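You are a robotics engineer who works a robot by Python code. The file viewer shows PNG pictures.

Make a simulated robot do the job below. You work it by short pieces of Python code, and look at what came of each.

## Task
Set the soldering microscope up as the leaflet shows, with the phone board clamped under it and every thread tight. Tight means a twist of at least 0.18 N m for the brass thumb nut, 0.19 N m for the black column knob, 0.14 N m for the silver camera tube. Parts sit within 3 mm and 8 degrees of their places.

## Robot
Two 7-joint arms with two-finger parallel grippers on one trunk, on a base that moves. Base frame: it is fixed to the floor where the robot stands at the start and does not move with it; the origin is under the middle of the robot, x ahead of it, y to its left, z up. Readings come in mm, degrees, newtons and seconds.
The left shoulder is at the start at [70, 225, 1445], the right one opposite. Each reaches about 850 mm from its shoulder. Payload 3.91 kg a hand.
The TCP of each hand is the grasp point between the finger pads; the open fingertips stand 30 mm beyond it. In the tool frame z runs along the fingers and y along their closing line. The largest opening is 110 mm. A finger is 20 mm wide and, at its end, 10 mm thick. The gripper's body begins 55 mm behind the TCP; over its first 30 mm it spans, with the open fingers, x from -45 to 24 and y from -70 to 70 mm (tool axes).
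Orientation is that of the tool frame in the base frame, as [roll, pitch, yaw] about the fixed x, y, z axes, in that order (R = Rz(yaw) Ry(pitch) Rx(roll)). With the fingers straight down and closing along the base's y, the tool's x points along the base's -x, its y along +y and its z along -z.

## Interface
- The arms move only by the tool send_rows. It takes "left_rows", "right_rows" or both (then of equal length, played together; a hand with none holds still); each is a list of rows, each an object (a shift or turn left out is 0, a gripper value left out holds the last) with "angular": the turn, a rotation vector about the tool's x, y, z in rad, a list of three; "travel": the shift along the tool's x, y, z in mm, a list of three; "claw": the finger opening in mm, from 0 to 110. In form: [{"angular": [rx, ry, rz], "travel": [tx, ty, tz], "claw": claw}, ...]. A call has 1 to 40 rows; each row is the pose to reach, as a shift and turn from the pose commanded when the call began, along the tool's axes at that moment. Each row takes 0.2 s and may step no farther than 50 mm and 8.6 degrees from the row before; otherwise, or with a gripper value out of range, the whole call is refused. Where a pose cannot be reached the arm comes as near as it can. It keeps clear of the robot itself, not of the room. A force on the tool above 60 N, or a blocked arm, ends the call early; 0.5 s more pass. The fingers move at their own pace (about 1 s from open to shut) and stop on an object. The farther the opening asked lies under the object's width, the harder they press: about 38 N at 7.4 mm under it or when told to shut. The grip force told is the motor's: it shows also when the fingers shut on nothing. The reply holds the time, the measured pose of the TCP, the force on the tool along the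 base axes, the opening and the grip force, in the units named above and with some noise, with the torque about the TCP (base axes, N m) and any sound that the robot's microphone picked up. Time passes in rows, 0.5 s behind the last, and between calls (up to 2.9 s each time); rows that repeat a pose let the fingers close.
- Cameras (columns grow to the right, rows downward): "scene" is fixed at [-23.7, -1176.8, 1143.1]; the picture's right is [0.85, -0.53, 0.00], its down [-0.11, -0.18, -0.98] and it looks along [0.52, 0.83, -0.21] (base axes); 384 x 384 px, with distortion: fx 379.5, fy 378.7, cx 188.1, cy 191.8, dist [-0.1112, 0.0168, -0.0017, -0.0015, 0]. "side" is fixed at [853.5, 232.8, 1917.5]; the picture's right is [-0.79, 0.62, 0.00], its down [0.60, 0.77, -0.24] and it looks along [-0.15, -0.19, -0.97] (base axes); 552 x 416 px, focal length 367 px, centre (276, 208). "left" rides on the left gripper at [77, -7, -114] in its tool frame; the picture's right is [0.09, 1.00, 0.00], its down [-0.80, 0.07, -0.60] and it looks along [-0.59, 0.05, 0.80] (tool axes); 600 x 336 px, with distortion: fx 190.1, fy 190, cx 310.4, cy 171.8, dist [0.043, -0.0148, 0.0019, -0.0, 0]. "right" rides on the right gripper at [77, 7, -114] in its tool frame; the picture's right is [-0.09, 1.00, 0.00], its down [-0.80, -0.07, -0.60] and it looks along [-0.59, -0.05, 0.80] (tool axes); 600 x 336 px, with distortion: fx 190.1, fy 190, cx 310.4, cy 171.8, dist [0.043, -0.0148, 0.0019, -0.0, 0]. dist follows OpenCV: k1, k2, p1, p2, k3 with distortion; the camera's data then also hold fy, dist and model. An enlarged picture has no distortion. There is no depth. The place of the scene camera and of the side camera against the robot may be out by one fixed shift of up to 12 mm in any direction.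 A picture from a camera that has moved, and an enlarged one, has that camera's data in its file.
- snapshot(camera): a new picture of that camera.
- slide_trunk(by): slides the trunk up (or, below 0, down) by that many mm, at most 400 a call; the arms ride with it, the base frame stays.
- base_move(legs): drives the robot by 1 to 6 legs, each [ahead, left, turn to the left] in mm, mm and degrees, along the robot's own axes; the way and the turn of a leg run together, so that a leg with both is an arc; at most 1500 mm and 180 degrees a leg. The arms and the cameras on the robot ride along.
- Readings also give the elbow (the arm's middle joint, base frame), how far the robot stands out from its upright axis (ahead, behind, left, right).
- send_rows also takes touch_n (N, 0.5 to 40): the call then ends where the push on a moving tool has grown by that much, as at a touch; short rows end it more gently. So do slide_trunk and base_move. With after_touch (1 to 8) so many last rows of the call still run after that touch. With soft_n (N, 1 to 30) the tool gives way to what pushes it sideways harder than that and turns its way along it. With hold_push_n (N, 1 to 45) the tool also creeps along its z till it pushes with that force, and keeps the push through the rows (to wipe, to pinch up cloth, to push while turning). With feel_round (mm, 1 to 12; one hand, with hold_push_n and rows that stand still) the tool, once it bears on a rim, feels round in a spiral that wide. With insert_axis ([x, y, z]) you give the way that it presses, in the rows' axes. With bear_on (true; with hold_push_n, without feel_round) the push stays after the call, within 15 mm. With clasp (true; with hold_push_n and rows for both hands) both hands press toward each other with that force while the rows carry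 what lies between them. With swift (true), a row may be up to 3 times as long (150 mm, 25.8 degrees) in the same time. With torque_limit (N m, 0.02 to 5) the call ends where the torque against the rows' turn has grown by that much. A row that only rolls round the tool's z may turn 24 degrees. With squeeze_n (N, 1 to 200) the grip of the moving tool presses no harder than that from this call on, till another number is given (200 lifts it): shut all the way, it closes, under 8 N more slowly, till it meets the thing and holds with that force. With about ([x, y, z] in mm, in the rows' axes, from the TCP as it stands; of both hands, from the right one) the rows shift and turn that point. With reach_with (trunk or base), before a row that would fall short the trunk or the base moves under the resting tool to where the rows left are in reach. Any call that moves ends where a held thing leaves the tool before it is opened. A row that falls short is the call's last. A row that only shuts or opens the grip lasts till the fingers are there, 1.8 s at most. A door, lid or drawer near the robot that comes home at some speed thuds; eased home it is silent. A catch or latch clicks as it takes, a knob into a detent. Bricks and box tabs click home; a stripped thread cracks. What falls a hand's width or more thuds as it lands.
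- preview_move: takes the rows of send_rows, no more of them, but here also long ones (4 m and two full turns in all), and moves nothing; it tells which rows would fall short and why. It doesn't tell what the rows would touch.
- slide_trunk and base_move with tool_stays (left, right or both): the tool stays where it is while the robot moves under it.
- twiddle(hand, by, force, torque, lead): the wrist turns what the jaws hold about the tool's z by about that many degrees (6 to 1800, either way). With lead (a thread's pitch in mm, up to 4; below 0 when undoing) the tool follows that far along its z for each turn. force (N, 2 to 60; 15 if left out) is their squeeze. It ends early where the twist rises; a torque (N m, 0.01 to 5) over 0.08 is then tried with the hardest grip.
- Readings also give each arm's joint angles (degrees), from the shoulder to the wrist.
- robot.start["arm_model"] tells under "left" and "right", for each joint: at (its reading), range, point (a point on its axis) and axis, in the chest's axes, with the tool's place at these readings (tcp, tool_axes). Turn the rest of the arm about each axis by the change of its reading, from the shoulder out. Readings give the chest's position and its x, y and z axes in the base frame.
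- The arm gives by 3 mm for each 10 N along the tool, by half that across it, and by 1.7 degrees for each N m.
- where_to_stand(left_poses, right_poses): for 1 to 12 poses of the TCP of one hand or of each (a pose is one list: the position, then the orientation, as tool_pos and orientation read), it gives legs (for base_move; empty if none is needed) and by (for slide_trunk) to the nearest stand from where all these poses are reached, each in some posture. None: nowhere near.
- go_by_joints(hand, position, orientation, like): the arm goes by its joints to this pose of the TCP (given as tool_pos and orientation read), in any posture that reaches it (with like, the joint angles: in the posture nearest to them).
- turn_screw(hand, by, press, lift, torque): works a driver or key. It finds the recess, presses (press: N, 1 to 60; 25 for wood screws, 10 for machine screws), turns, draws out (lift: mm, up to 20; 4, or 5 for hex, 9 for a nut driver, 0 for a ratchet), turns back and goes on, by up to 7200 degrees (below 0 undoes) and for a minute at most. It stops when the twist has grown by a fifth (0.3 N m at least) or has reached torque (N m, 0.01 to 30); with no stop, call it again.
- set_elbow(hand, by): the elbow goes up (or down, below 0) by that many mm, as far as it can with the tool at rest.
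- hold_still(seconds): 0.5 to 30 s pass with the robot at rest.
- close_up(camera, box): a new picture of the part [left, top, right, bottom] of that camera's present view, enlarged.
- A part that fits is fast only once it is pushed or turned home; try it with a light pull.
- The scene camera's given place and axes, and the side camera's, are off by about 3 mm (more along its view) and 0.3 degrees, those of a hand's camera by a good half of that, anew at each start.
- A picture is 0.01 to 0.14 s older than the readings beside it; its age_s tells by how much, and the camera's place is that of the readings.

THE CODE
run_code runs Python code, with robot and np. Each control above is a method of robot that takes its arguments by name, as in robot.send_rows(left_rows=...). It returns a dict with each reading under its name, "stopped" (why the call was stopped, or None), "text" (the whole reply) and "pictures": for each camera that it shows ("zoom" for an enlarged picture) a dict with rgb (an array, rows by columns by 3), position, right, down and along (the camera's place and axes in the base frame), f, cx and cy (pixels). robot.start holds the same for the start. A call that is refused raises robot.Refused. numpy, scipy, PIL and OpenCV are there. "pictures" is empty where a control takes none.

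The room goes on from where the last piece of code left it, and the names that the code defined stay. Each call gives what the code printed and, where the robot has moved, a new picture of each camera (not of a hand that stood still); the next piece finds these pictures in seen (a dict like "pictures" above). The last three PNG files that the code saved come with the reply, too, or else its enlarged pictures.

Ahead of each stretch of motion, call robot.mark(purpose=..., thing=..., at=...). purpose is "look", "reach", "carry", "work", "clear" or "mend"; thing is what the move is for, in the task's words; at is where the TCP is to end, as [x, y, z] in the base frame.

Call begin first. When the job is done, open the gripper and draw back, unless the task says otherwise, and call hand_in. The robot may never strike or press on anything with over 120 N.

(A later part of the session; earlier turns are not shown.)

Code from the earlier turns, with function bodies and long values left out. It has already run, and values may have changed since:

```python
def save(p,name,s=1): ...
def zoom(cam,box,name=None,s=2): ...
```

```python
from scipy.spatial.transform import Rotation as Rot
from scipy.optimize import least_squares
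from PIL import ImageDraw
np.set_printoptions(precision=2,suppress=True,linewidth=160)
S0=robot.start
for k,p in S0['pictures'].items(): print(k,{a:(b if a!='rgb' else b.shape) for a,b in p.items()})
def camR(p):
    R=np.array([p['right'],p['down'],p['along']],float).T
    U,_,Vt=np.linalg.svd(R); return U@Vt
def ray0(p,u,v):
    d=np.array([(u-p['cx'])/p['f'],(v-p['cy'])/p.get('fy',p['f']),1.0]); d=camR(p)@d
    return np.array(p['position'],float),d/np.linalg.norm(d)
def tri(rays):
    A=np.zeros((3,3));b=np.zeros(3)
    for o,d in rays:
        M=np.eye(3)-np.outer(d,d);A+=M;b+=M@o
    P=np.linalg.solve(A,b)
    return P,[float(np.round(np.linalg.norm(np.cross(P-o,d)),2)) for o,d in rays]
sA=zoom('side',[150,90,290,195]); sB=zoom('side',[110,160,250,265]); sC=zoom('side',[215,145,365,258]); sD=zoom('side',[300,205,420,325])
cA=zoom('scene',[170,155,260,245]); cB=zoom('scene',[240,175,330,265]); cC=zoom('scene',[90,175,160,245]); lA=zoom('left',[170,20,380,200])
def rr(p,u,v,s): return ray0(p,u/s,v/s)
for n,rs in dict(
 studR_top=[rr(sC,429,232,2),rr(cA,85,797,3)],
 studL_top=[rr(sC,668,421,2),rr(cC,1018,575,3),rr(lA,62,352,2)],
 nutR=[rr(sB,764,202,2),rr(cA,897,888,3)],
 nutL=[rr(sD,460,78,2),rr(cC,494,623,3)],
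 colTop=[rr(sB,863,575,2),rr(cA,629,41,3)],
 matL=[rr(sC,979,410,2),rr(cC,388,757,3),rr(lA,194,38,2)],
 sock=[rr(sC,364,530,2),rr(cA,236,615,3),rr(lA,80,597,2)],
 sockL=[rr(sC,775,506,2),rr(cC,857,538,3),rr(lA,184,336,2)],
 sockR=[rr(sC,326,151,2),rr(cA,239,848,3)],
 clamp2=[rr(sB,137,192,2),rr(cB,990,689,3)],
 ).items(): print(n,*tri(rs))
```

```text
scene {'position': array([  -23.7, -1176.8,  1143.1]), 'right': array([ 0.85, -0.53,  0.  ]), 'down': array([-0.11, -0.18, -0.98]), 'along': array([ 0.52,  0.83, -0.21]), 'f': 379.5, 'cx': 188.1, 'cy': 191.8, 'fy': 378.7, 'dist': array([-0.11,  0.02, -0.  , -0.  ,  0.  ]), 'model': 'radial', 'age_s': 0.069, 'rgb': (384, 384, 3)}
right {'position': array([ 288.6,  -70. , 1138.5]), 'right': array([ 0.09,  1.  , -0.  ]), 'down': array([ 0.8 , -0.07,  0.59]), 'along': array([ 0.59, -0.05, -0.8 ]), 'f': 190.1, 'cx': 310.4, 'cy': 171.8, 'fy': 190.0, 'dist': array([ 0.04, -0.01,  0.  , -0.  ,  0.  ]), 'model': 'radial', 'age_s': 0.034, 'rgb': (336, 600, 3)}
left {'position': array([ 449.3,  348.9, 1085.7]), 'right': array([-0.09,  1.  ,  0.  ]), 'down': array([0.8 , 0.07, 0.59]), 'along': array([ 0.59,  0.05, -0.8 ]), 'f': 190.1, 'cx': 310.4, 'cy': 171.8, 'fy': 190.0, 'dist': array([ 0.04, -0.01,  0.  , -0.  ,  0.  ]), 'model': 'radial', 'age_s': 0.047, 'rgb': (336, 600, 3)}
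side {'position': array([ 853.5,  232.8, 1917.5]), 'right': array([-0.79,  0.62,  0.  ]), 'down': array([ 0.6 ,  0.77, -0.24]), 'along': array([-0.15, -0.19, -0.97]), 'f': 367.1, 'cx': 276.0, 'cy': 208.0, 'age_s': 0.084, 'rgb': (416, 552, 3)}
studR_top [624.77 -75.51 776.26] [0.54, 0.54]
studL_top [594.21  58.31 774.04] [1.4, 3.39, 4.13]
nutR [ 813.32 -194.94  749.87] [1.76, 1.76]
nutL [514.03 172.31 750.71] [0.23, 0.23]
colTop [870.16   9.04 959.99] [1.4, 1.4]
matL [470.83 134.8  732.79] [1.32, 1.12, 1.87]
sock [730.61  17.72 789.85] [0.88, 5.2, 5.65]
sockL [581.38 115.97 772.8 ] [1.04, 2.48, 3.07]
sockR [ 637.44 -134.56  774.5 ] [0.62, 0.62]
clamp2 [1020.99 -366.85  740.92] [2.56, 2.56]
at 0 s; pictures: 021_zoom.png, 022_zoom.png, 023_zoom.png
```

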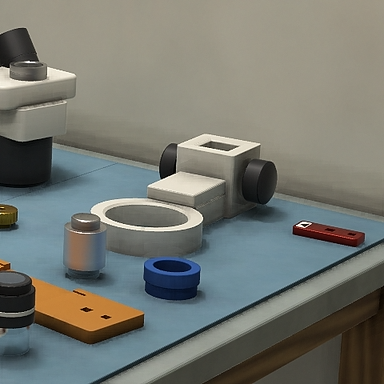

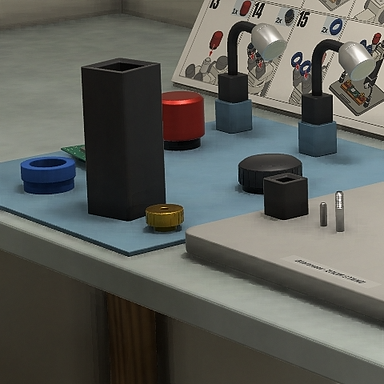

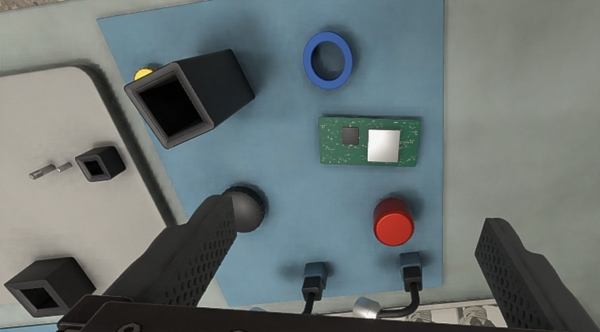

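```python
lib=r'''
import numpy as np, cv2
from PIL import Image, ImageDraw
from scipy.spatial.transform import Rotation as Rot
from scipy.optimize import least_squares
from scipy.ndimage import map_coordinates, gaussian_filter
CAL={k:np.zeros(6) for k in ['scene','side','left','right']}   # camera-frame shift (mm) and turn (deg)
def campose(p,cal=None):
    R=camR(p); o=np.array(p['position'],float)
    c=(CAL if cal is None else cal)[p['cam']]
    return o+R@c[:3], R@Rot.from_rotvec(np.radians(c[3:])).as_matrix()
def proj(p,P,cal=None):
    o,R=campose(p,cal); q=(np.asarray(P,float)-o)@R
    x=q[...,0]/q[...,2]; y=q[...,1]/q[...,2]
    if 'dist' in p and p['dist'] is not None:
        k1,k2,p1,p2,k3=p['dist']; r2=x*x+y*y; s=1+k1*r2+k2*r2**2+k3*r2**3
        x,y=x*s+2*p1*x*y+p2*(r2+2*x*x), y*s+p1*(r2+2*y*y)+2*p2*x*y
    return np.stack([p['f']*x+p['cx'],p.get('fy',p['f'])*y+p['cy']],-1)
def ray(p,u,v,cal=None):
    o,R=campose(p,cal); x=(u-p['cx'])/p['f']; y=(v-p['cy'])/p.get('fy',p['f'])
    if 'dist' in p and p['dist'] is not None:
        x,y=cv2.undistortPoints(np.array([[[x,y]]],float),np.eye(3),np.array(p['dist'],float))[0,0]
    d=R@np.array([x,y,1.]); return o,d/np.linalg.norm(d)
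def onz(p,u,v,z):
    o,d=ray(p,u,v); return o+d*(z-o[2])/d[2]
def snap(cam):
    p=dict(robot.snapshot(camera=cam)['pictures'][cam]); p['cam']=cam; return p
def zoom(cam,box,name=None,s=2,n=1):
    ps=[robot.close_up(camera=cam,box=[float(b) for b in box])['pictures']['zoom'] for i in range(n)]
    p=dict(ps[0]); p['cam']=cam
    if n>1:
        p['rgb']=np.mean([q['rgb'] for q in ps],0).round().astype(np.uint8)
        for k in ['position','right','down','along']: p[k]=np.mean([q[k] for q in ps],0)
    if name: save(p,name,s)
    return p
SIZE=dict(scene=(384,384),side=(552,416),left=(600,336),right=(600,336))
def zat(cam,P,k=6,n=1,ref=None):
    ref=ref or snap(cam); u,v=proj(ref,P); W,H=SIZE[cam]; w,h=W/k/2,H/k/2
    u=min(max(u,w),W-w); v=min(max(v,h),H-h)
    return zoom(cam,[u-w,v-h,u+w,v+h],n=n)
def Rz(a): return Rot.from_euler('z',a,degrees=True).as_matrix()
def ortho(p,C,yaw,half,ppm=8,name=None,step=10,R=None):
    """top view about C on its plane; picture up = local +x, picture left = local +y"""
    hx,hy=(half,half) if np.isscalar(half) else half
    R=Rz(yaw) if R is None else R
    W=int(2*hy*ppm);H=int(2*hx*ppm)
    jj,ii=np.meshgrid(np.arange(W)+.5,np.arange(H)+.5)
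    L=np.stack([hx-ii/ppm,hy-jj/ppm,0*ii],-1)
    uv=proj(p,np.asarray(C,float)+L@R.T).astype(np.float32)-.5
    im=cv2.remap(p['rgb'],uv[...,0],uv[...,1],cv2.INTER_CUBIC)
    im=Image.fromarray(im); d=ImageDraw.Draw(im,'RGBA')
    if step:
        for x in np.arange(-(hx//step)*step,hx+.1,step):
            d.line([(0,(hx-x)*ppm),(W,(hx-x)*ppm)],fill=(255,255,0,130 if x==0 else 55)); d.text((2,(hx-x)*ppm),'%g'%x,fill=(255,255,0,255))
        for y in np.arange(-(hy//step)*step,hy+.1,step):
            d.line([((hy-y)*ppm,0),((hy-y)*ppm,H)],fill=(255,255,0,130 if y==0 else 55)); d.text(((hy-y)*ppm+2,2),'%g'%y,fill=(255,255,0,255))
    if name: im.save(name)
    return im
def elev(p,C,half,ppm=8,name=None,step=10):
    """view on the upright plane through C that faces the camera; up = z"""
    o,_=campose(p); a=np.asarray(C,float)-o; a[2]=0; a/=np.linalg.norm(a)
    R=np.array([[0,0,1.],np.cross([0,0,1.],a),-a]).T
    return ortho(p,C,0,half,ppm,name,step,R=R)
def tile(ims,name,cols=None):
    cols=cols or len(ims); rows=-(-len(ims)//cols)
    w=max(i.width for i in ims);h=max(i.height for i in ims)
    T=Image.new('RGB',(w*cols,h*rows))
    for k,i in enumerate(ims): T.paste(i,((k%cols)*w,(k//cols)*h))
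    T.save(name)
'''
exec(lib)
REF={k:snap(k) for k in ['scene','side','left','right']}
O=np.array([609.4,-9,0]);YAW=12.7
def TW(x,y,z): return O+Rz(YAW)@np.array([x,y,z],float)
def WT(P): return Rz(YAW).T@(np.asarray(P,float)-O)
ortho(zoom('side',[80,70,440,340]),TW(150,-50,735),YAW,(330,520),1.3,'a.png',50)
p=zat('side',[655,-330,740],n=3); ortho(p,[655,-330,743],YAW,(70,120),5,'b.png')
print(onz(dict(sA,cam='side'),455/2,390/2,743))
```

```text
[ 712.93 -330.33  743.  ]
at 0 s; pictures: a.png, b.png
```

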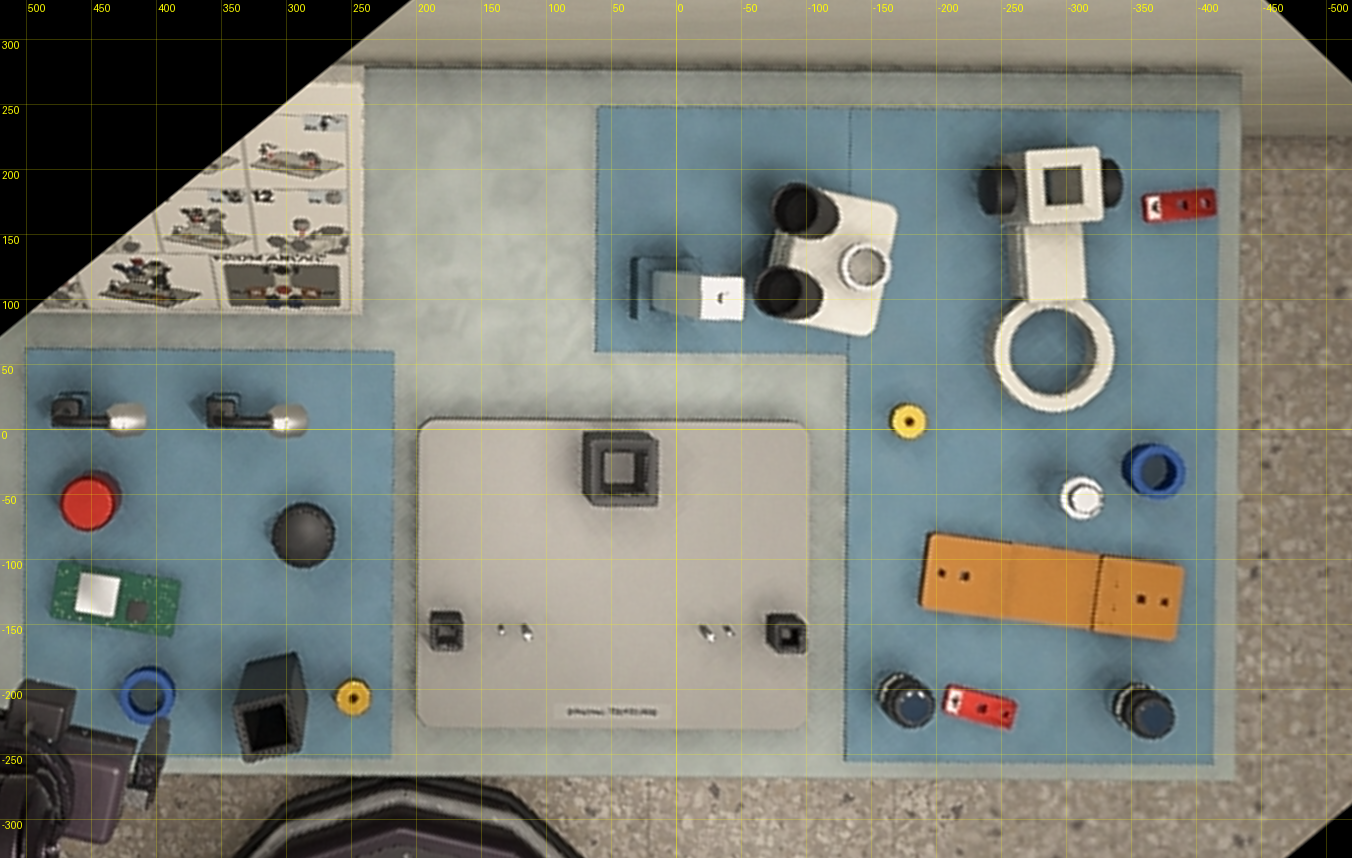

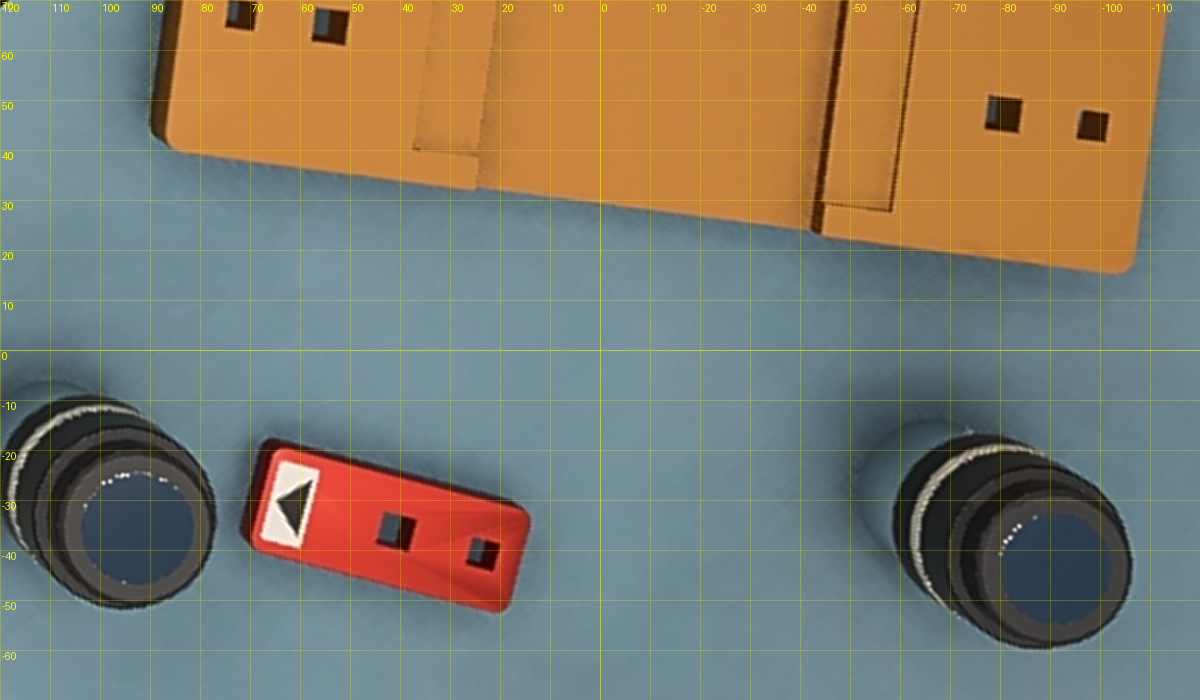

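```python
def ev(P,half,ppm,cam='scene',n=3,k=6,step=10):
    p=zat(cam,P,k=k,n=n,ref=REF[cam] if cam in('scene','side') else None); return elev(p,P,half,ppm,None,step)
def tv(P,half,ppm,cam='side',n=3,k=6,yaw=None,step=10):
    p=zat(cam,P,k=k,n=n,ref=REF[cam] if cam in('scene','side') else None); return ortho(p,P,YAW if yaw is None else yaw,half,ppm,None,step)
tile([ev(TW(*q),35,7) for q in [(-58,-222,755),(99,-358,755),(119,-416,755),(156,-228,755),(96,400,755),(70,237,755)]],'a.png',3)
tile([ev(TW(280,-150,805),(85,70),5,k=5),ev(TW(167,280,795),(85,70),5,k=5)],'b.png')
tile([tv(TW(280,-150,825),(70,80),5),tv(TW(275,-336,775),(110,60),4)],'c.png')
```

```text
at 0 s; pictures: a.png, b.png, c.png
```

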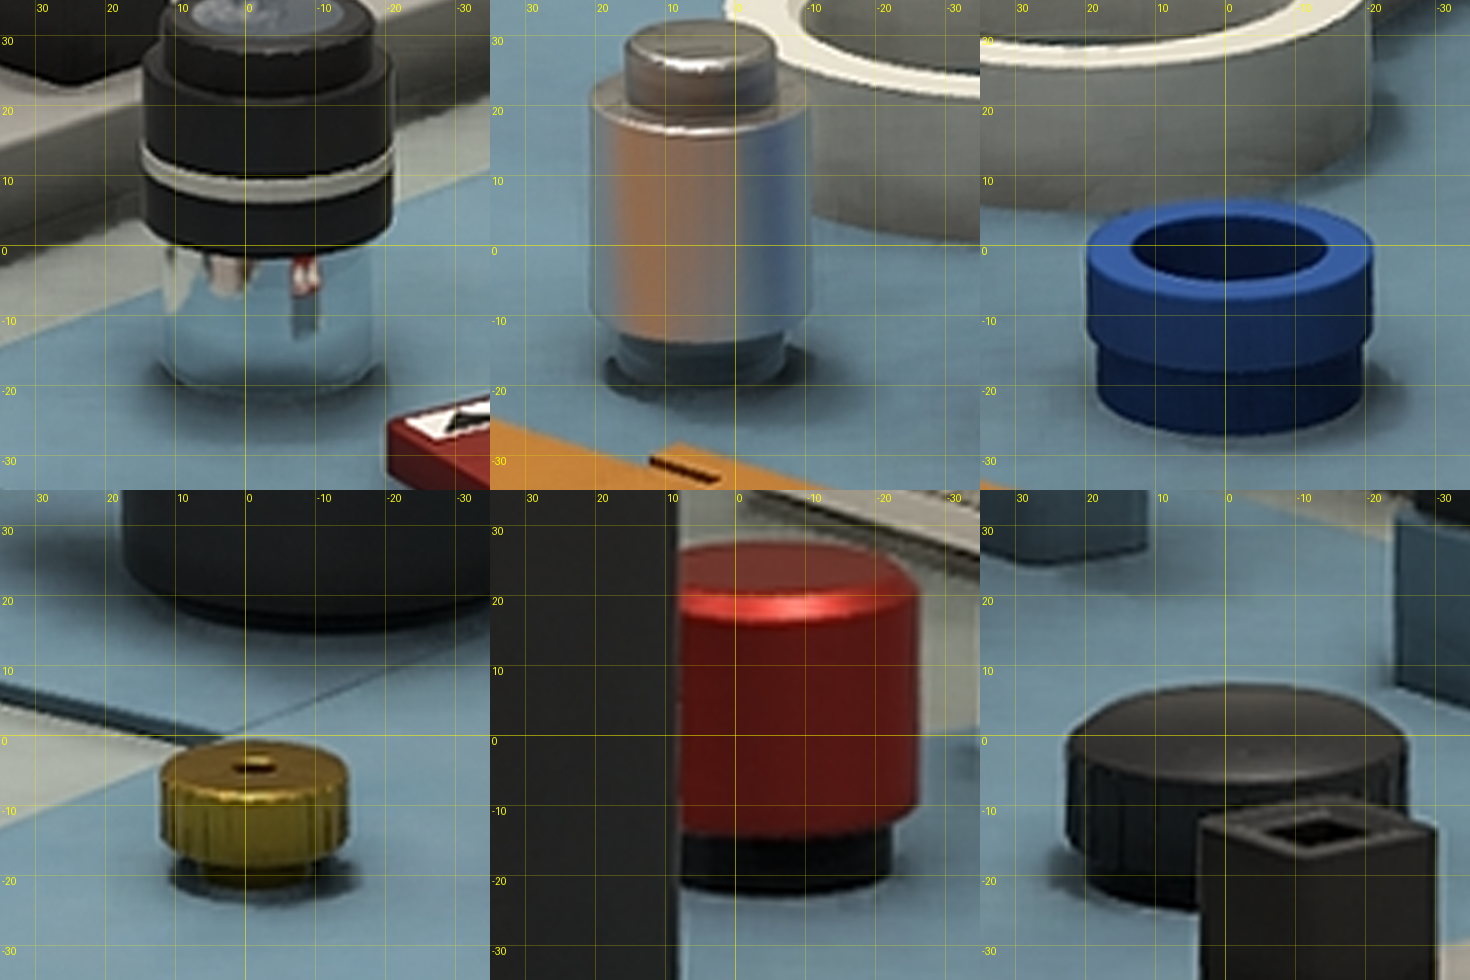

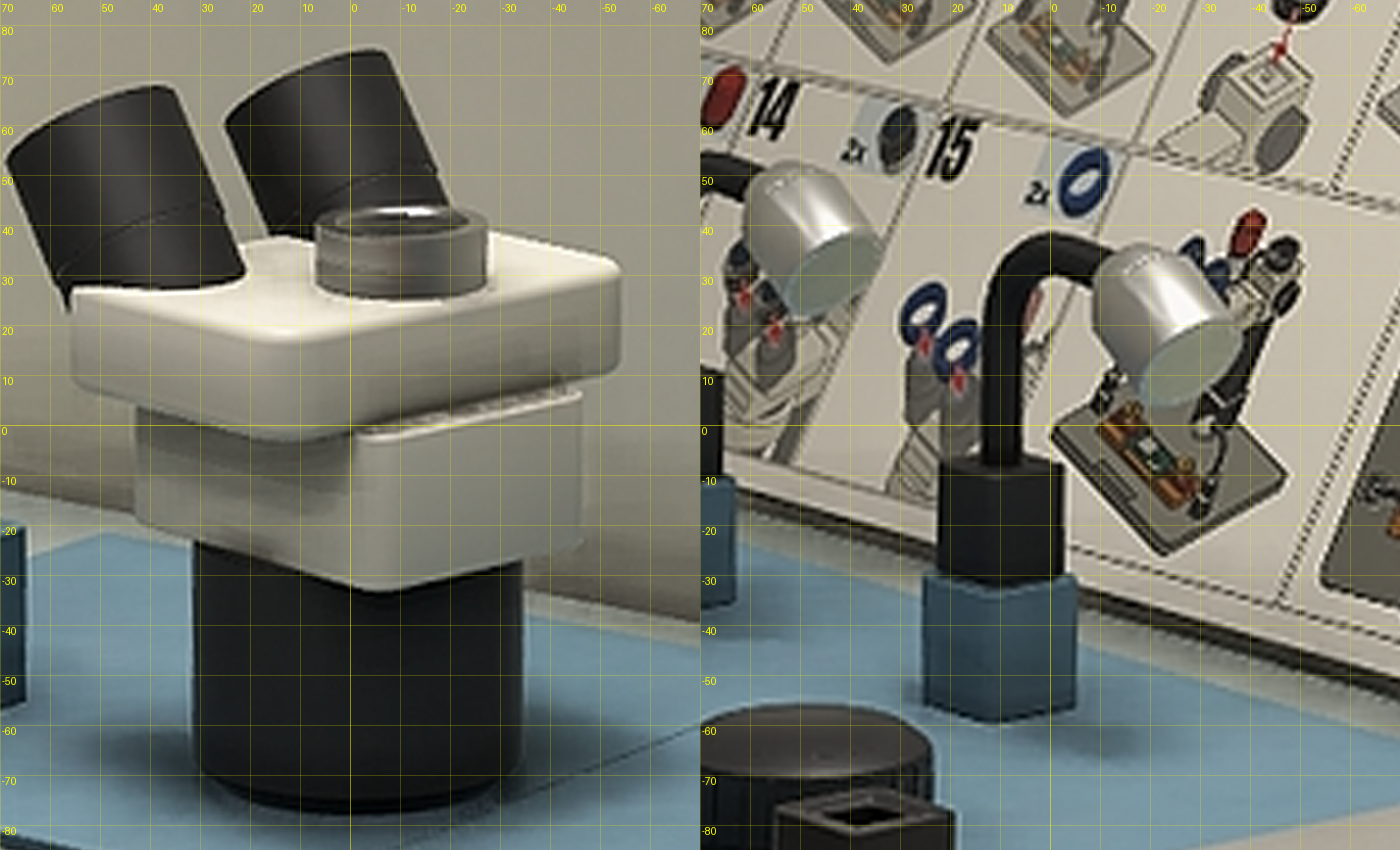

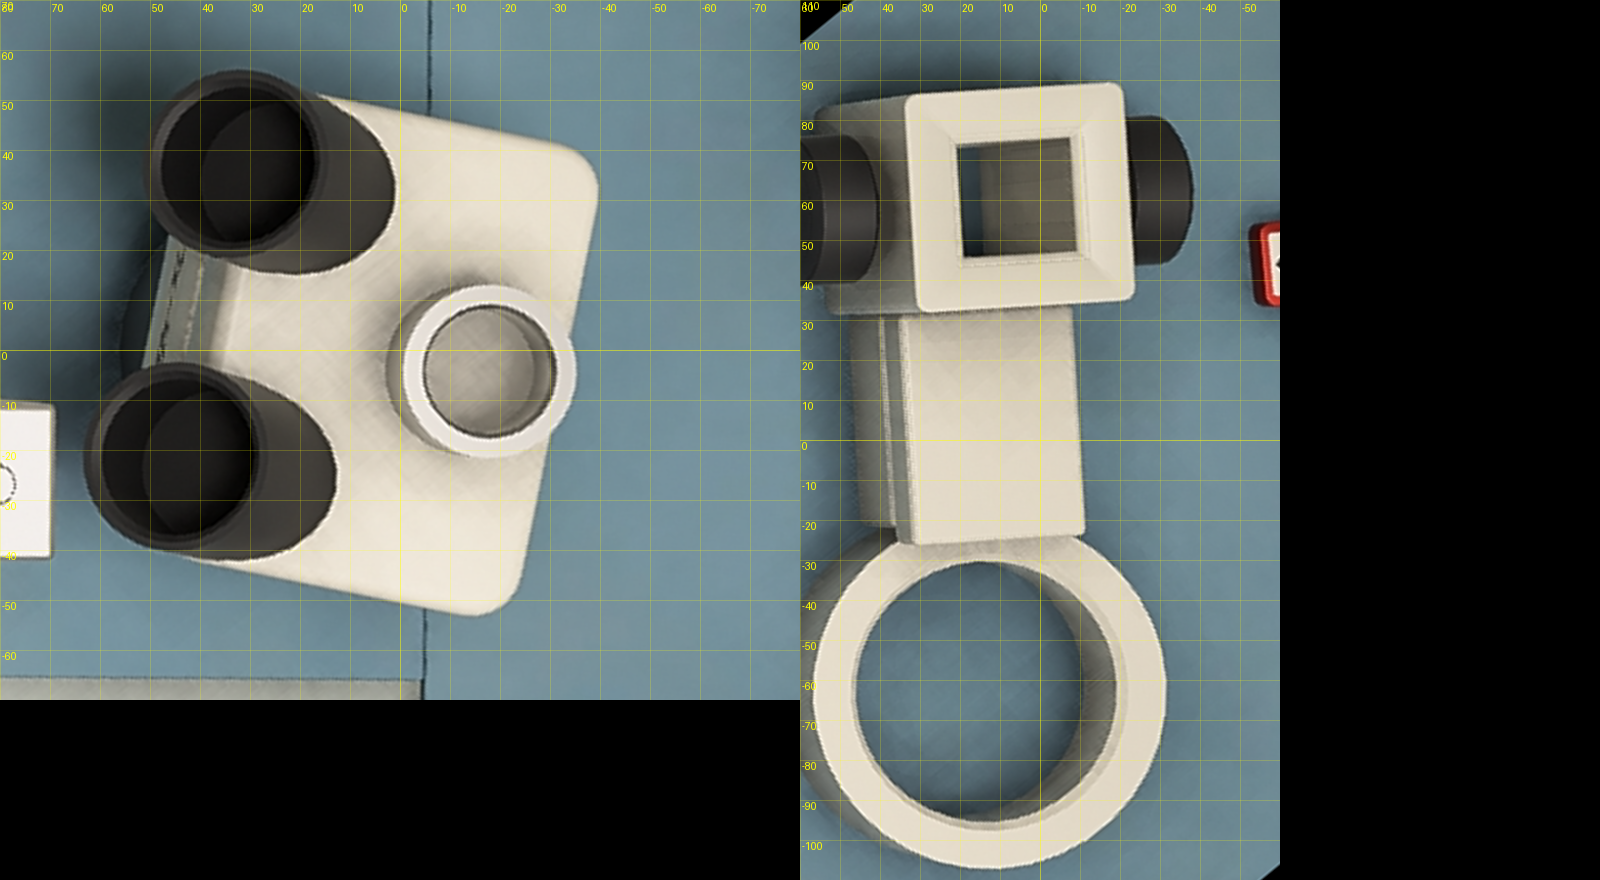

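```python
lib2=r'''
I3=np.eye(3)
def box(cx,cy,z0,z1,sx,sy,r=0.5,e='tbv',R=I3,solid=True,n=10): return dict(t='box',c=np.array([cx,cy,(z0+z1)/2.]),h=np.array([sx/2.,sy/2.,(z1-z0)/2.]),r=r,e=e,R=R,solid=solid,n=n)
def cyl(cx,cy,z0,z1,r,e='tbv',R=I3,solid=True,n=36,c=None): return dict(t='cyl',c=np.array([cx,cy,(z0+z1)/2.]) if c is None else c,h=(z1-z0)/2.,r=r,e=e,R=R,solid=solid,n=n)
def rect(cx,cy,z,sx,sy,n=6,r=0.3): return box(cx,cy,z,z,sx,sy,r,'t',solid=False,n=n)
def circ(cx,cy,z,r,n=36): return cyl(cx,cy,z,z,r,'t',solid=False,n=n)
def samples(pr,o):
    ol=(o-pr['c'])@pr['R']; P=[];T=[]; n=pr['n']
    if pr['t']=='box':
        hx,hy,hz=pr['h']; r=pr['r']; s=(np.arange(n)+.5)/n*2-1
        for f,z in (('t',hz),('b',-hz)):
            if f in pr['e']:
                for sg in(1,-1):
                    P.append(np.c_[s*(hx-r)*.92,0*s+sg*hy,0*s+z]);T.append(np.tile([1,0,0],(n,1)))
                    P.append(np.c_[0*s+sg*hx,s*(hy-r)*.92,0*s+z]);T.append(np.tile([0,1,0],(n,1)))
        if 'v' in pr['e']:
            a=np.arctan2(ol[1],ol[0])
            for sg in(1,-1):
                nx,ny=np.cos(a+sg*np.pi/2),np.sin(a+sg*np.pi/2)
                cs=np.array([[i*(hx-r),j*(hy-r)] for i in(1,-1) for j in(1,-1)])
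                ang=np.arctan2((cs-ol[:2])@[nx,ny],-(cs-ol[:2])@[np.cos(a),np.sin(a)]); c=cs[np.argmax(ang)]
                P.append(np.c_[0*s+c[0]+r*nx,0*s+c[1]+r*ny,s*hz*.85]);T.append(np.tile([0,0,1],(n,1)))
    else:
        r=pr['r'];hz=pr['h'];a=(np.arange(n)+.5)/n*2*np.pi
        for f,z in (('t',hz),('b',-hz)):
            if f in pr['e']:
                P.append(np.c_[r*np.cos(a),r*np.sin(a),0*a+z]);T.append(np.c_[-np.sin(a),np.cos(a),0*a])
        if 'v' in pr['e']:
            a0=np.arctan2(ol[1],ol[0]);da=np.arccos(min(1,r/max(np.hypot(*ol[:2]),1e-6)));s=(np.arange(8)+.5)/8*2-1
            for sg in(1,-1):
                P.append(np.c_[0*s+r*np.cos(a0+sg*da),0*s+r*np.sin(a0+sg*da),s*hz*.85]);T.append(np.tile([0,0,1],(8,1)))
    if not P: return np.zeros((0,3)),np.zeros((0,3))
    return np.vstack(P)@pr['R'].T+pr['c'],np.vstack(T)@pr['R'].T
def hidden(pr,o,P,m=0.35):
    ol=(o-pr['c'])@pr['R']; D=(P-o)@pr['R']; D=np.where(abs(D)<1e-9,1e-9,D)
    if pr['t']=='box':
        h=pr['h']-m-np.array([1,1,0])*pr['r']*.3; t1=(-h-ol)/D;t2=(h-ol)/D
        lo=np.minimum(t1,t2).max(1);hi=np.maximum(t1,t2).min(1)
    else:
        r=pr['r']-m;a=(D[:,:2]**2).sum(1);b=D[:,:2]@ol[:2];c=ol[:2]@ol[:2]-r*r;dd=b*b-a*c;sq=np.sqrt(np.maximum(dd,0))
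        t1=(-pr['h']+m-ol[2])/D[:,2];t2=(pr['h']-m-ol[2])/D[:,2]
        lo=np.maximum((-b-sq)/a,np.minimum(t1,t2));hi=np.where(dd>0,np.minimum((-b+sq)/a,np.maximum(t1,t2)),-9)
    return (lo<hi)&(lo<1)&(hi>0)
class G:
    def __init__(s,name): s.name=name; s.ty=PART[name]; s.keys=[]
    def key(s,k):
        for kk in (s.name+'.'+k,s.ty+'.'+k,k):
            if kk in Q: return kk
    def __call__(s,k,d=None):
        kk=s.key(k)
        if kk is None: kk=s.ty+'.'+k; Q[kk]=float(d)
        if kk not in s.keys: s.keys.append(kk)
        return Q[kk]
def pose(name,g=None):
    g=g or G(name)
    R=Rot.from_rotvec(np.radians([g('rx',0),g('ry',0),0])).as_matrix()@Rz(g('yaw'))
    return np.array([g('x'),g('y'),g('z') if g.key('z') else g('zmat')]),R
def prims(name,g=None):
    g=g or G(name); t,R=pose(name,g); out=[]
    for pr in TYPES[g.ty](g):
        pr=dict(pr);pr['c']=t+R@pr['c'];pr['R']=R@pr['R'];out.append(pr)
    return out
def pts(name,o,g=None):
    s=[samples(pr,o) for pr in prims(name,g)]
    return np.vstack([a for a,b in s]),np.vstack([b for a,b in s])
def fingers(tool):
    t,R,w=tool; out=[]
    for pr in [box(0,w/2+5,-10,30,21,11),box(0,-w/2-5,-10,30,21,11),box(0,w/2+9,-55,-10,26,19),box(0,-w/2-9,-55,-10,26,19),box(-10,0,-100,-53,72,144)]:
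        pr['c']=t+R@pr['c'];pr['R']=R;out.append(pr)
    return out
def visible(p,name,occ=None):
    o,R=campose(p); P,T=pts(name,o); uv=proj(p,P); H,W=p['rgb'].shape[:2]
    ok=((P-o)@R[:,2]>20)&(uv[:,0]>4)&(uv[:,0]<W-4)&(uv[:,1]>4)&(uv[:,1]<H-4)
    if not ok.any(): return P,T,uv,ok
    sol=[pr for nm in (PART if occ is None else occ) for pr in prims(nm) if pr['solid']]
    for tl in p.get('tools',[]): sol+=fingers(tl)
    for pr in sol: ok&=~hidden(pr,o,P)
    return P,T,uv,ok
def match(p,name,w,occ=None,gmin=2.0):
    P,T,uv,ok=visible(p,name,occ); idx=np.nonzero(ok)[0]
    if len(idx)==0: return None
    if 'sm' not in p: p['sm']=[gaussian_filter(np.sqrt(p['rgb'][...,c].astype(np.float32)+8)*16,0.7) for c in range(3)]
    uv=uv[idx]; t=proj(p,P[idx]+T[idx]*.1)-uv; t/=np.linalg.norm(t,axis=1)[:,None]+1e-12; n=np.c_[-t[:,1],t[:,0]]
    ds=np.arange(-w*1.5,w*1.5+.01,.25); g=0
    for c in range(3):
        a=0
        for k in(-1.5,0,1.5):
            X=uv[:,None,:]+ds[None,:,None]*n[:,None,:]+k*t[:,None,:]-.5
            a=a+map_coordinates(p['sm'][c],[X[...,1]+n[:,1:2]*.5,X[...,0]+n[:,0:1]*.5],order=1,mode='nearest')-map_coordinates(p['sm'][c],[X[...,1]-n[:,1:2]*.5,X[...,0]-n[:,0:1]*.5],order=1,mode='nearest')
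        g=g+(a/3)**2
    g=np.sqrt(g/3); g=gaussian_filter(g,(0,1.5)); pk=np.zeros_like(g,bool); pk[:,1:-1]=(g[:,1:-1]>=g[:,2:])&(g[:,1:-1]>g[:,:-2])
    sc=np.where(pk,np.sqrt(g)*np.exp(-.5*(ds/w)**2*1.5),0); j=sc.argmax(1); i=np.arange(len(j)); good=(sc[i,j]>0)&(g[i,j]>gmin)
    j=np.clip(j,1,len(ds)-2); a,b,c=g[i,j-1],g[i,j],g[i,j+1]; d=ds[j]+.25*np.clip(.5*(a-c)/(a-2*b+c-1e-9),-1,1)
    if good.sum()<3: return None
    return dict(p=p,name=name,idx=idx[good],uv=(uv+d[:,None]*n)[good],n=n[good],w=np.minimum(1,b[good]/8.)*p.get('wt',1))
def getq(k):
    if k[0]=='@': c,i=k[1:].split('.'); return CAL[c][int(i)]
    if k[0]=='#': c,i=k[1:].split('.'); return DP[c][int(i)]
    return Q[k]
def setq(k,v):
    if k[0]=='@': c,i=k[1:].split('.'); CAL[c][int(i)]=v
    elif k[0]=='#': c,i=k[1:].split('.'); DP[c][int(i)]=v
    else: Q[k]=float(v)
DP={}
def campose(p,cal=None):
    if '_R' not in p: p['_R']=camR(p)
    R=p['_R']; o=np.array(p['position'],float); c=CAL[p['cam']]
    if p.get('grp') in DP: c=c+DP[p['grp']]
    return o+R@c[:3], R@Rot.from_rotvec(np.radians(c[3:])).as_matrix()
def mres(m,g=None):
    o,_=campose(m['p']); P,_=pts(m['name'],o,g); return ((proj(m['p'],P[m['idx']])-m['uv'])*m['n']).sum(1)
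def fit(pics,names,free,ws=(6,4,2.5,1.5),occ=None,prior=None,sig=0.6,verbose=True,extra=None):
    """free: dict key -> sigma of a prior at its value now (or at prior[key])"""
    keys=list(free); x0=np.array([(prior or {}).get(k,getq(k)) for k in keys]); sg=np.array([free[k] for k in keys],float); ki={k:i for i,k in enumerate(keys)}
    for w in ws:
        ms=[m for p in pics for nm in (p.get('only') or names) if nm in names for m in [match(p,nm,w,occ)] if m]
        for it in range(3):
            x=np.array([getq(k) for k in keys]); A=np.diag(1/sg**2); b=(x0-x)/sg**2
            if extra:
                r=extra(); J=np.zeros((len(r),len(keys)))
                for k in keys:
                    v=getq(k);setq(k,v+.01);J[:,ki[k]]=(extra()-r)/.01;setq(k,v)
                A+=J.T@J;b-=J.T@r
            for m in ms:
                g=G(m['name']); r=mres(m,g); m['r']=r
                ks=[k for k in g.keys+['@%s.%d'%(m['p']['cam'],i) for i in range(6)]+['#%s.%d'%(m['p'].get('grp'),i) for i in range(6)] if k in ki]
                if not ks: continue
                J=np.zeros((len(r),len(ks)))
                for j,k in enumerate(ks):
                    v=getq(k);setq(k,v+.01);J[:,j]=(mres(m)-r)/.01;setq(k,v)
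                W=m['w']/(1+(r/max(.7,w*.35))**2)/sig**2/4; ii=[ki[k] for k in ks]
                A[np.ix_(ii,ii)]+=J.T@(J*W[:,None]); b[ii]-=J.T@(W*r)
            dx=np.linalg.solve(A,b)
            for k,v in zip(keys,x+dx): setq(k,v)
    sd=np.sqrt(np.diag(np.linalg.inv(A)))
    if verbose:
        print(' '.join('%s=%.2f(%.2f)'%(k,getq(k),s) for k,s in zip(keys,sd) if k[0]!='#'))
        print('  res:',' '.join('%s/%s:%d,%.2f'%(m['p']['cam'],m['name'],len(m['r']),np.median(abs(m['r']))) for m in ms[:14]))
    return ms
def over(p,names,s=2,occ=None,crop=None):
    im=Image.fromarray(p['rgb']); im=im.resize((int(im.width*s),int(im.height*s)),Image.BICUBIC); d=ImageDraw.Draw(im); al=[]
    for nm in names:
        P,T,uv,ok=visible(p,nm,occ); al.append(uv[ok]*s)
        for u,v in uv[ok]*s: d.ellipse([u-1,v-1,u+1,v+1],fill=(0,255,0))
    al=np.vstack(al)
    if crop is not None and len(al):
        a=np.maximum(al.min(0)-crop,0);b=np.minimum(al.max(0)+crop,im.size); im=im.crop([int(a[0]),int(a[1]),int(b[0]),int(b[1])])
    return im
def pack(ims,name,W=1500):
    x=y=h=0;pos=[]
    for i in ims:
        if x+i.width>W and x: x=0;y+=h+4;h=0
        pos.append((x,y));x+=i.width+4;h=max(h,i.height)
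    T=Image.new('RGB',(max(p[0]+i.width for p,i in zip(pos,ims)),y+h))
    for p,i in zip(pos,ims): T.paste(i,p)
    T.save(name)
def add(name,ty,P,yaw=0,z=None):
    PART[name]=ty; Q[name+'.x']=float(P[0]);Q[name+'.y']=float(P[1]);Q[name+'.yaw']=float(yaw)
    if z is not None: Q[name+'.z']=float(z)
def fr(name,ks,s): return {G(name).key(k):s for k in ks.split()}
def dims(name):
    g=G(name);prims(name,g); return [k for k in g.keys if k.split('.')[-1] not in('x','y','z','yaw','rx','ry','zmat')]
def loc(name,v): t,R=pose(name); return t+R@np.array(v,float)
'''
exec(lib2)
PART={};Q={'zmat':735.5};TYPES={}
TYPES['Eye']=lambda g:[cyl(0,0,0,g('h1',22),g('r1',15),'v'),cyl(0,0,g('h1'),g('h2',44),g('r2',18)),cyl(0,0,g('h2'),g('h3',52),g('r3',15),'tv'),circ(0,0,g('h4',53),g('r4',11.5))]
TYPES['Tube']=lambda g:[cyl(0,0,0,g('h1',8),g('r1',12),'v'),cyl(0,0,g('h1'),g('h2',39),g('r2',16)),cyl(0,0,g('h2'),g('h3',47),g('r3',11),'tv')]
TYPES['Cup']=lambda g:[cyl(0,0,0,g('h1',10),g('r1',19),'bv'),cyl(0,0,g('h1'),g('h2',20),g('r2',20.5)),circ(0,0,g('h2'),g('r3',14))]
TYPES['Nut']=lambda g:[cyl(0,0,0,g('h1',4),g('r1',8),'bv'),cyl(0,0,g('h1'),g('h2',15),g('r2',13.3)),circ(0,0,g('h2'),g('r3',3),16)]
TYPES['Cam']=lambda g:[cyl(0,0,0,g('h1',9),g('r1',17),'bv'),cyl(0,0,g('h1'),g('h2',41),g('r2',21),'bv'),circ(0,0,g('h3',43),g('r3',19))]
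TYPES['Knob']=lambda g:[cyl(0,0,0,g('h1',5),g('r1',21.5),'bv'),cyl(0,0,g('h1'),g('h2',18),g('r2',24.5))]
TYPES['Sleeve']=lambda g:[box(0,0,0,g('h',105),g('s',42),g('s'),1.5),rect(0,0,g('h')-1,g('si',31),g('si'))]
TYPES['Clamp']=lambda g:[box(0,g('cy',0),0,g('h',6),g('w',22),g('l',54),2.5),rect(0,0,g('h'),g('a',7),g('a'),3),rect(0,-18,g('h'),g('b',6),g('b'),3),rect(0,g('ly',20.5),g('h'),g('lw',16),g('ll',9),4)]
TYPES['Holder']=lambda g:[box(0,s*(g('l',196)+g('gap',70))/4,0,g('h',10),g('w',56),(g('l')-g('gap'))/2,3,'tb') for s in(1,-1)]+[rect(0,s*g('p',68),g('h'),g('a',7),g('a'),4) for s in(1,-1)]+[rect(0,s*(g('p')+g('dp',18)),g('h'),g('b',6),g('b'),4) for s in(1,-1)]
add('eye1','Eye',TW(-58,-224,0));add('eye2','Eye',TW(-63,-405,0));add('tube','Tube',TW(99,-353,0));add('cupR','Cup',TW(119,-416,0));add('cupL','Cup',TW(-53,357,0))
add('nutR','Nut',TW(156,-228,0));add('nutL','Nut',TW(-56,199,0));add('cam','Cam',TW(96,397,0));add('knob','Knob',TW(70,236,0))
def s2(p,u,v,z,s=2): return onz(dict(p,cam='side'),u/s,v/s,z)
a,b=s2(sA,354,285,745),s2(sA,557,494,745); print('holder',a,b,np.linalg.norm(a-b)); add('holder','Holder',(a+b)/2,np.degrees(np.arctan2(*(b-a)[1::-1]))-90)
for nm,p,h1,h2 in[('clamp1',sA,(686,310),(663,279)),('clamp2',sB,(137,192),(104,170))]:
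    a,b=s2(p,*h1,741.5),s2(p,*h2,741.5); add(nm,'Clamp',a,np.degrees(np.arctan2(*(a-b)[1::-1]))-90)
a,b=s2(sD,490,192,735.5),s2(sD,565,231,735.5); d=(b-a)/np.linalg.norm(b-a); print(np.linalg.norm(b-a))
add('sleeve','Sleeve',(a+b)/2-21*np.array([d[1],-d[0],0]),np.degrees(np.arctan2(d[1],d[0]))-90)
PICS={}
def shots(nm,zc=15,k=6,cams=('side','scene')):
    PICS[nm]=[dict(zat(c,loc(nm,[0,0,zc]),k=k,n=3,ref=REF[c]),only=[nm]) for c in cams]; return PICS[nm]
for nm in PART: shots(nm,50 if nm=='sleeve' else 15)
pack([over(p,[nm],1.5,crop=12) for nm in PART for p in PICS[nm]],'a.png')
```

```text
holder [ 719.28 -397.49  745.  ] [ 706.55 -262.61  745.  ] 135.47693780583438
38.9287327692985
at 0 s; pictures: a.png
```

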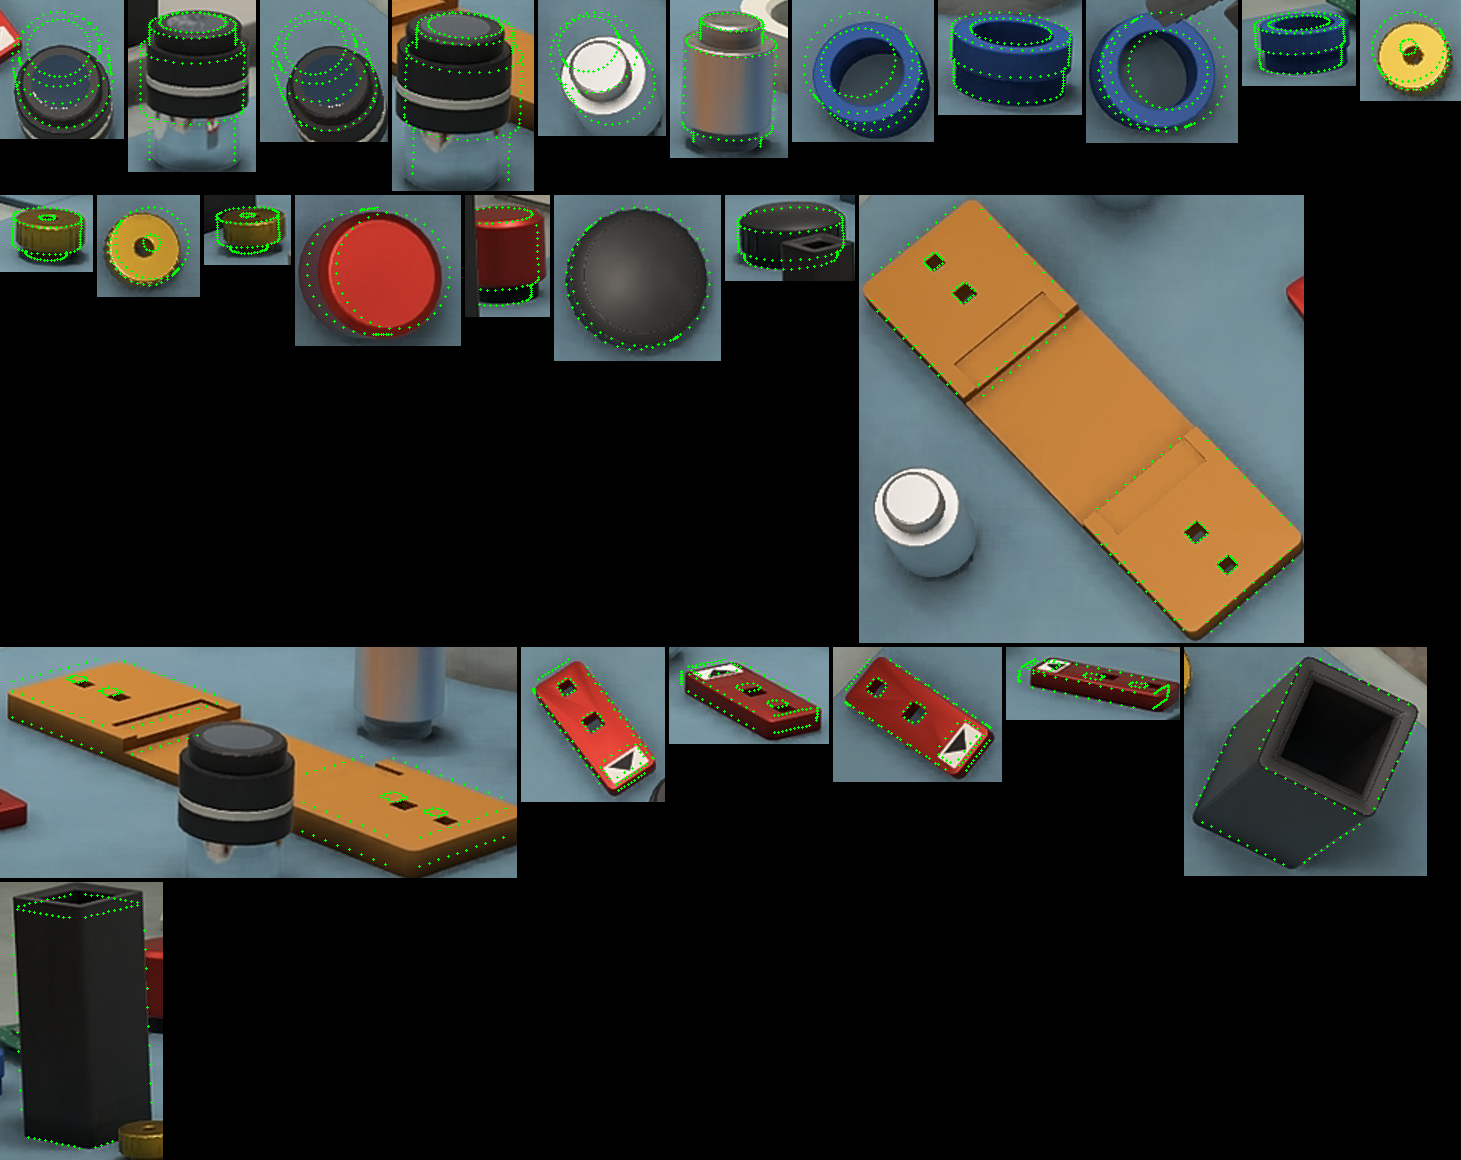

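```python
for p in (sA,sB,sC,sD): p['cam']='side'
for p in (cA,cB,cC): p['cam']='scene'
lA['cam']='left'
SC={'side':2,'scene':3,'left':2}
OB=dict(studR=[(sC,429,232),(cA,85,797)],studL=[(sC,668,421),(cC,1018,575),(lA,62,352)],nutR=[(sB,764,202),(cA,897,888)],nutL=[(sD,460,78),(cC,494,623)],
 col=[(sB,863,575),(cA,629,41)],matL=[(sC,979,410),(cC,388,757),(lA,194,38)],sock=[(sC,364,530),(cA,236,612),(lA,78,595)],sockL=[(sC,775,506),(cC,857,536),(lA,184,336)],sockR=[(sC,326,151),(cA,239,846)],
 clamp2=[(sB,137,192),(cB,990,689)],eye1=[(sA,775,380),(cA,355,921)],eye2=[(sA,476,127),(cA,920,1106)],tube=[(sA,308,463),(cB,257,656)],cupR=[(sA,185,425),(cB,516,798)],
 cupL=[(sD,731,292),(cC,146,487),(lA,656,120)],cam=[(sD,624,609),(cC,543,290),(lA,787,455)],h1=[(sA,557,494),(cA,748,1046)],h2=[(sA,585,523),(cA,699,1027)],h3=[(sA,354,285),(cB,259,929)],h4=[(sA,328,257),(cB,317,951)],
 armsq=[(sB,265,350),(cB,657,436)],ring=[(sB,488,138),(cB,440,646)],port=[(sB,633,461),(cA,979,446)],sleeve=[(sD,602,129),(cC,363,196),(lA,339,210)],
 m2=[(sD,57,477),(cA,62,660),(lA,457,613)],m3=[(sC,267,720),(cA,398,747)],m4=[(sA,928,385),(cA,88,1145)],
 b1=[(sD,640,342),(lA,639,233)],b2=[(sD,788,498),(lA,844,236),(cC,183,441)],b3=[(sD,721,561),(lA,833,333)],b4=[(sD,574,404),(lA,641,328)])
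names=list(OB); P0=np.array([tri([ray(p,u/SC[p['cam']],v/SC[p['cam']]) for p,u,v in OB[n]])[0] for n in names])
def calprior():
    ws=[camR(REF[c])@CAL[c][:3] for c in('side','scene')]; m=(ws[0]+ws[1])/2
    r=[m/7,(ws[0]-ws[1])/4,CAL['side'][3:]/.25,CAL['scene'][3:]/.25]
    for c in('left','right'): r+=[CAL[c][:3]/1.5,CAL[c][3:]/.15]
    return np.concatenate(r)
def f(x):
    for i,c in enumerate(['side','scene','left']): CAL[c][:]=x[6*i:6*i+6]
    P=x[18:].reshape(-1,3); r=[calprior()]
    for n,Pn in zip(names,P):
        for p,u,v in OB[n]: r.append((proj(p,Pn)-np.array([u,v])/SC[p['cam']])/.8)
    return np.concatenate(r)
s=least_squares(f,np.r_[np.zeros(18),P0.ravel()],loss='soft_l1'); r=f(s.x); print(CAL,np.std(r[24:]))
PT=dict(zip(names,s.x[18:].reshape(-1,3)))
for n in names: print(n,PT[n],WT(PT[n]))
```

```text
{'scene': array([ 2.82,  7.46,  0.8 , -0.23, -0.09, -0.01]), 'side': array([-2.24, -0.31,  5.24,  0.06, -0.02, -0.01]), 'left': array([ 0.11,  0.08, -0.21,  0.02, -0.1 ,  0.03]), 'right': array([0., 0., 0., 0., 0., 0.])} 0.3947488953049851
studR [623.2  -80.94 764.49] [ -2.35 -73.21 764.49]
studL [594.14  52.6  764.48] [ -1.34  63.44 764.48]
nutR [ 812.32 -200.23  738.37] [ 155.91 -231.16  738.37]
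nutL [512.2  167.97 738.02] [-55.92 194.01 738.02]
col [869.58   4.51 947.08] [256.79 -44.02 947.08]
matL [469.69 129.29 721.47] [-105.89  165.62  721.47]
sock [731.03  12.64 782.1 ] [123.42  -5.63 782.1 ]
sockL [581.28 110.74 762.79] [ -1.11 122.99 762.79]
sockR [ 635.97 -140.    763.53] [  -2.88 -133.64  763.53]
clamp2 [1020.65 -371.73  730.09] [ 321.44 -444.26  730.09]
eye1 [ 607.85 -237.38  773.78] [ -51.72 -222.45  773.78]
eye2 [ 639.34 -412.86  773.42] [ -59.58 -400.56  773.42]
tube [ 785.41 -330.7   768.7 ] [ 100.98 -352.52  768.7 ]
cupR [ 816.43 -391.45  742.67] [ 117.89 -418.61  742.67]
cupL [480.4  322.03 742.51] [-53.07 351.29 742.51]
cam [619.18 394.67 764.23] [ 98.29 391.64 764.23]
h1 [ 706.01 -269.7   732.77] [  36.93 -275.56  732.77]
h2 [ 704.44 -251.38  732.76] [  39.43 -257.34  732.76]
h3 [ 718.73 -405.44  732.75] [  19.5  -410.78  732.75]
h4 [ 720.07 -423.58  732.92] [  16.82 -428.76  732.92]
armsq [1008.92 -258.44  778.39] [ 334.91 -331.17  778.39]
ring [ 888.38 -293.43  743.87] [ 209.62 -338.81  743.87]
port [ 914.76 -111.24  835.28] [ 275.42 -166.87  835.28]
sleeve [506.23 227.38 832.68] [-48.68 253.28 832.68]
m2 [777.   195.65 721.41] [208.49 162.79 721.41]
m3 [811.11  42.74 721.29] [208.15   6.13 721.29]
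m4 [ 544.34 -215.22  721.23] [-108.81 -186.87  721.23]
b1 [526.57 314.33 732.15] [ -9.72 333.63 732.15]
b2 [520.08 409.2  731.2 ] [  4.8  427.61 731.2 ]
b3 [563.99 411.09 734.55] [ 48.06 419.8  734.55]
b4 [569.9  316.51 734.5 ] [ 33.02 326.23 734.5 ]
at 0 s; pictures: none, as the robot has not moved
```

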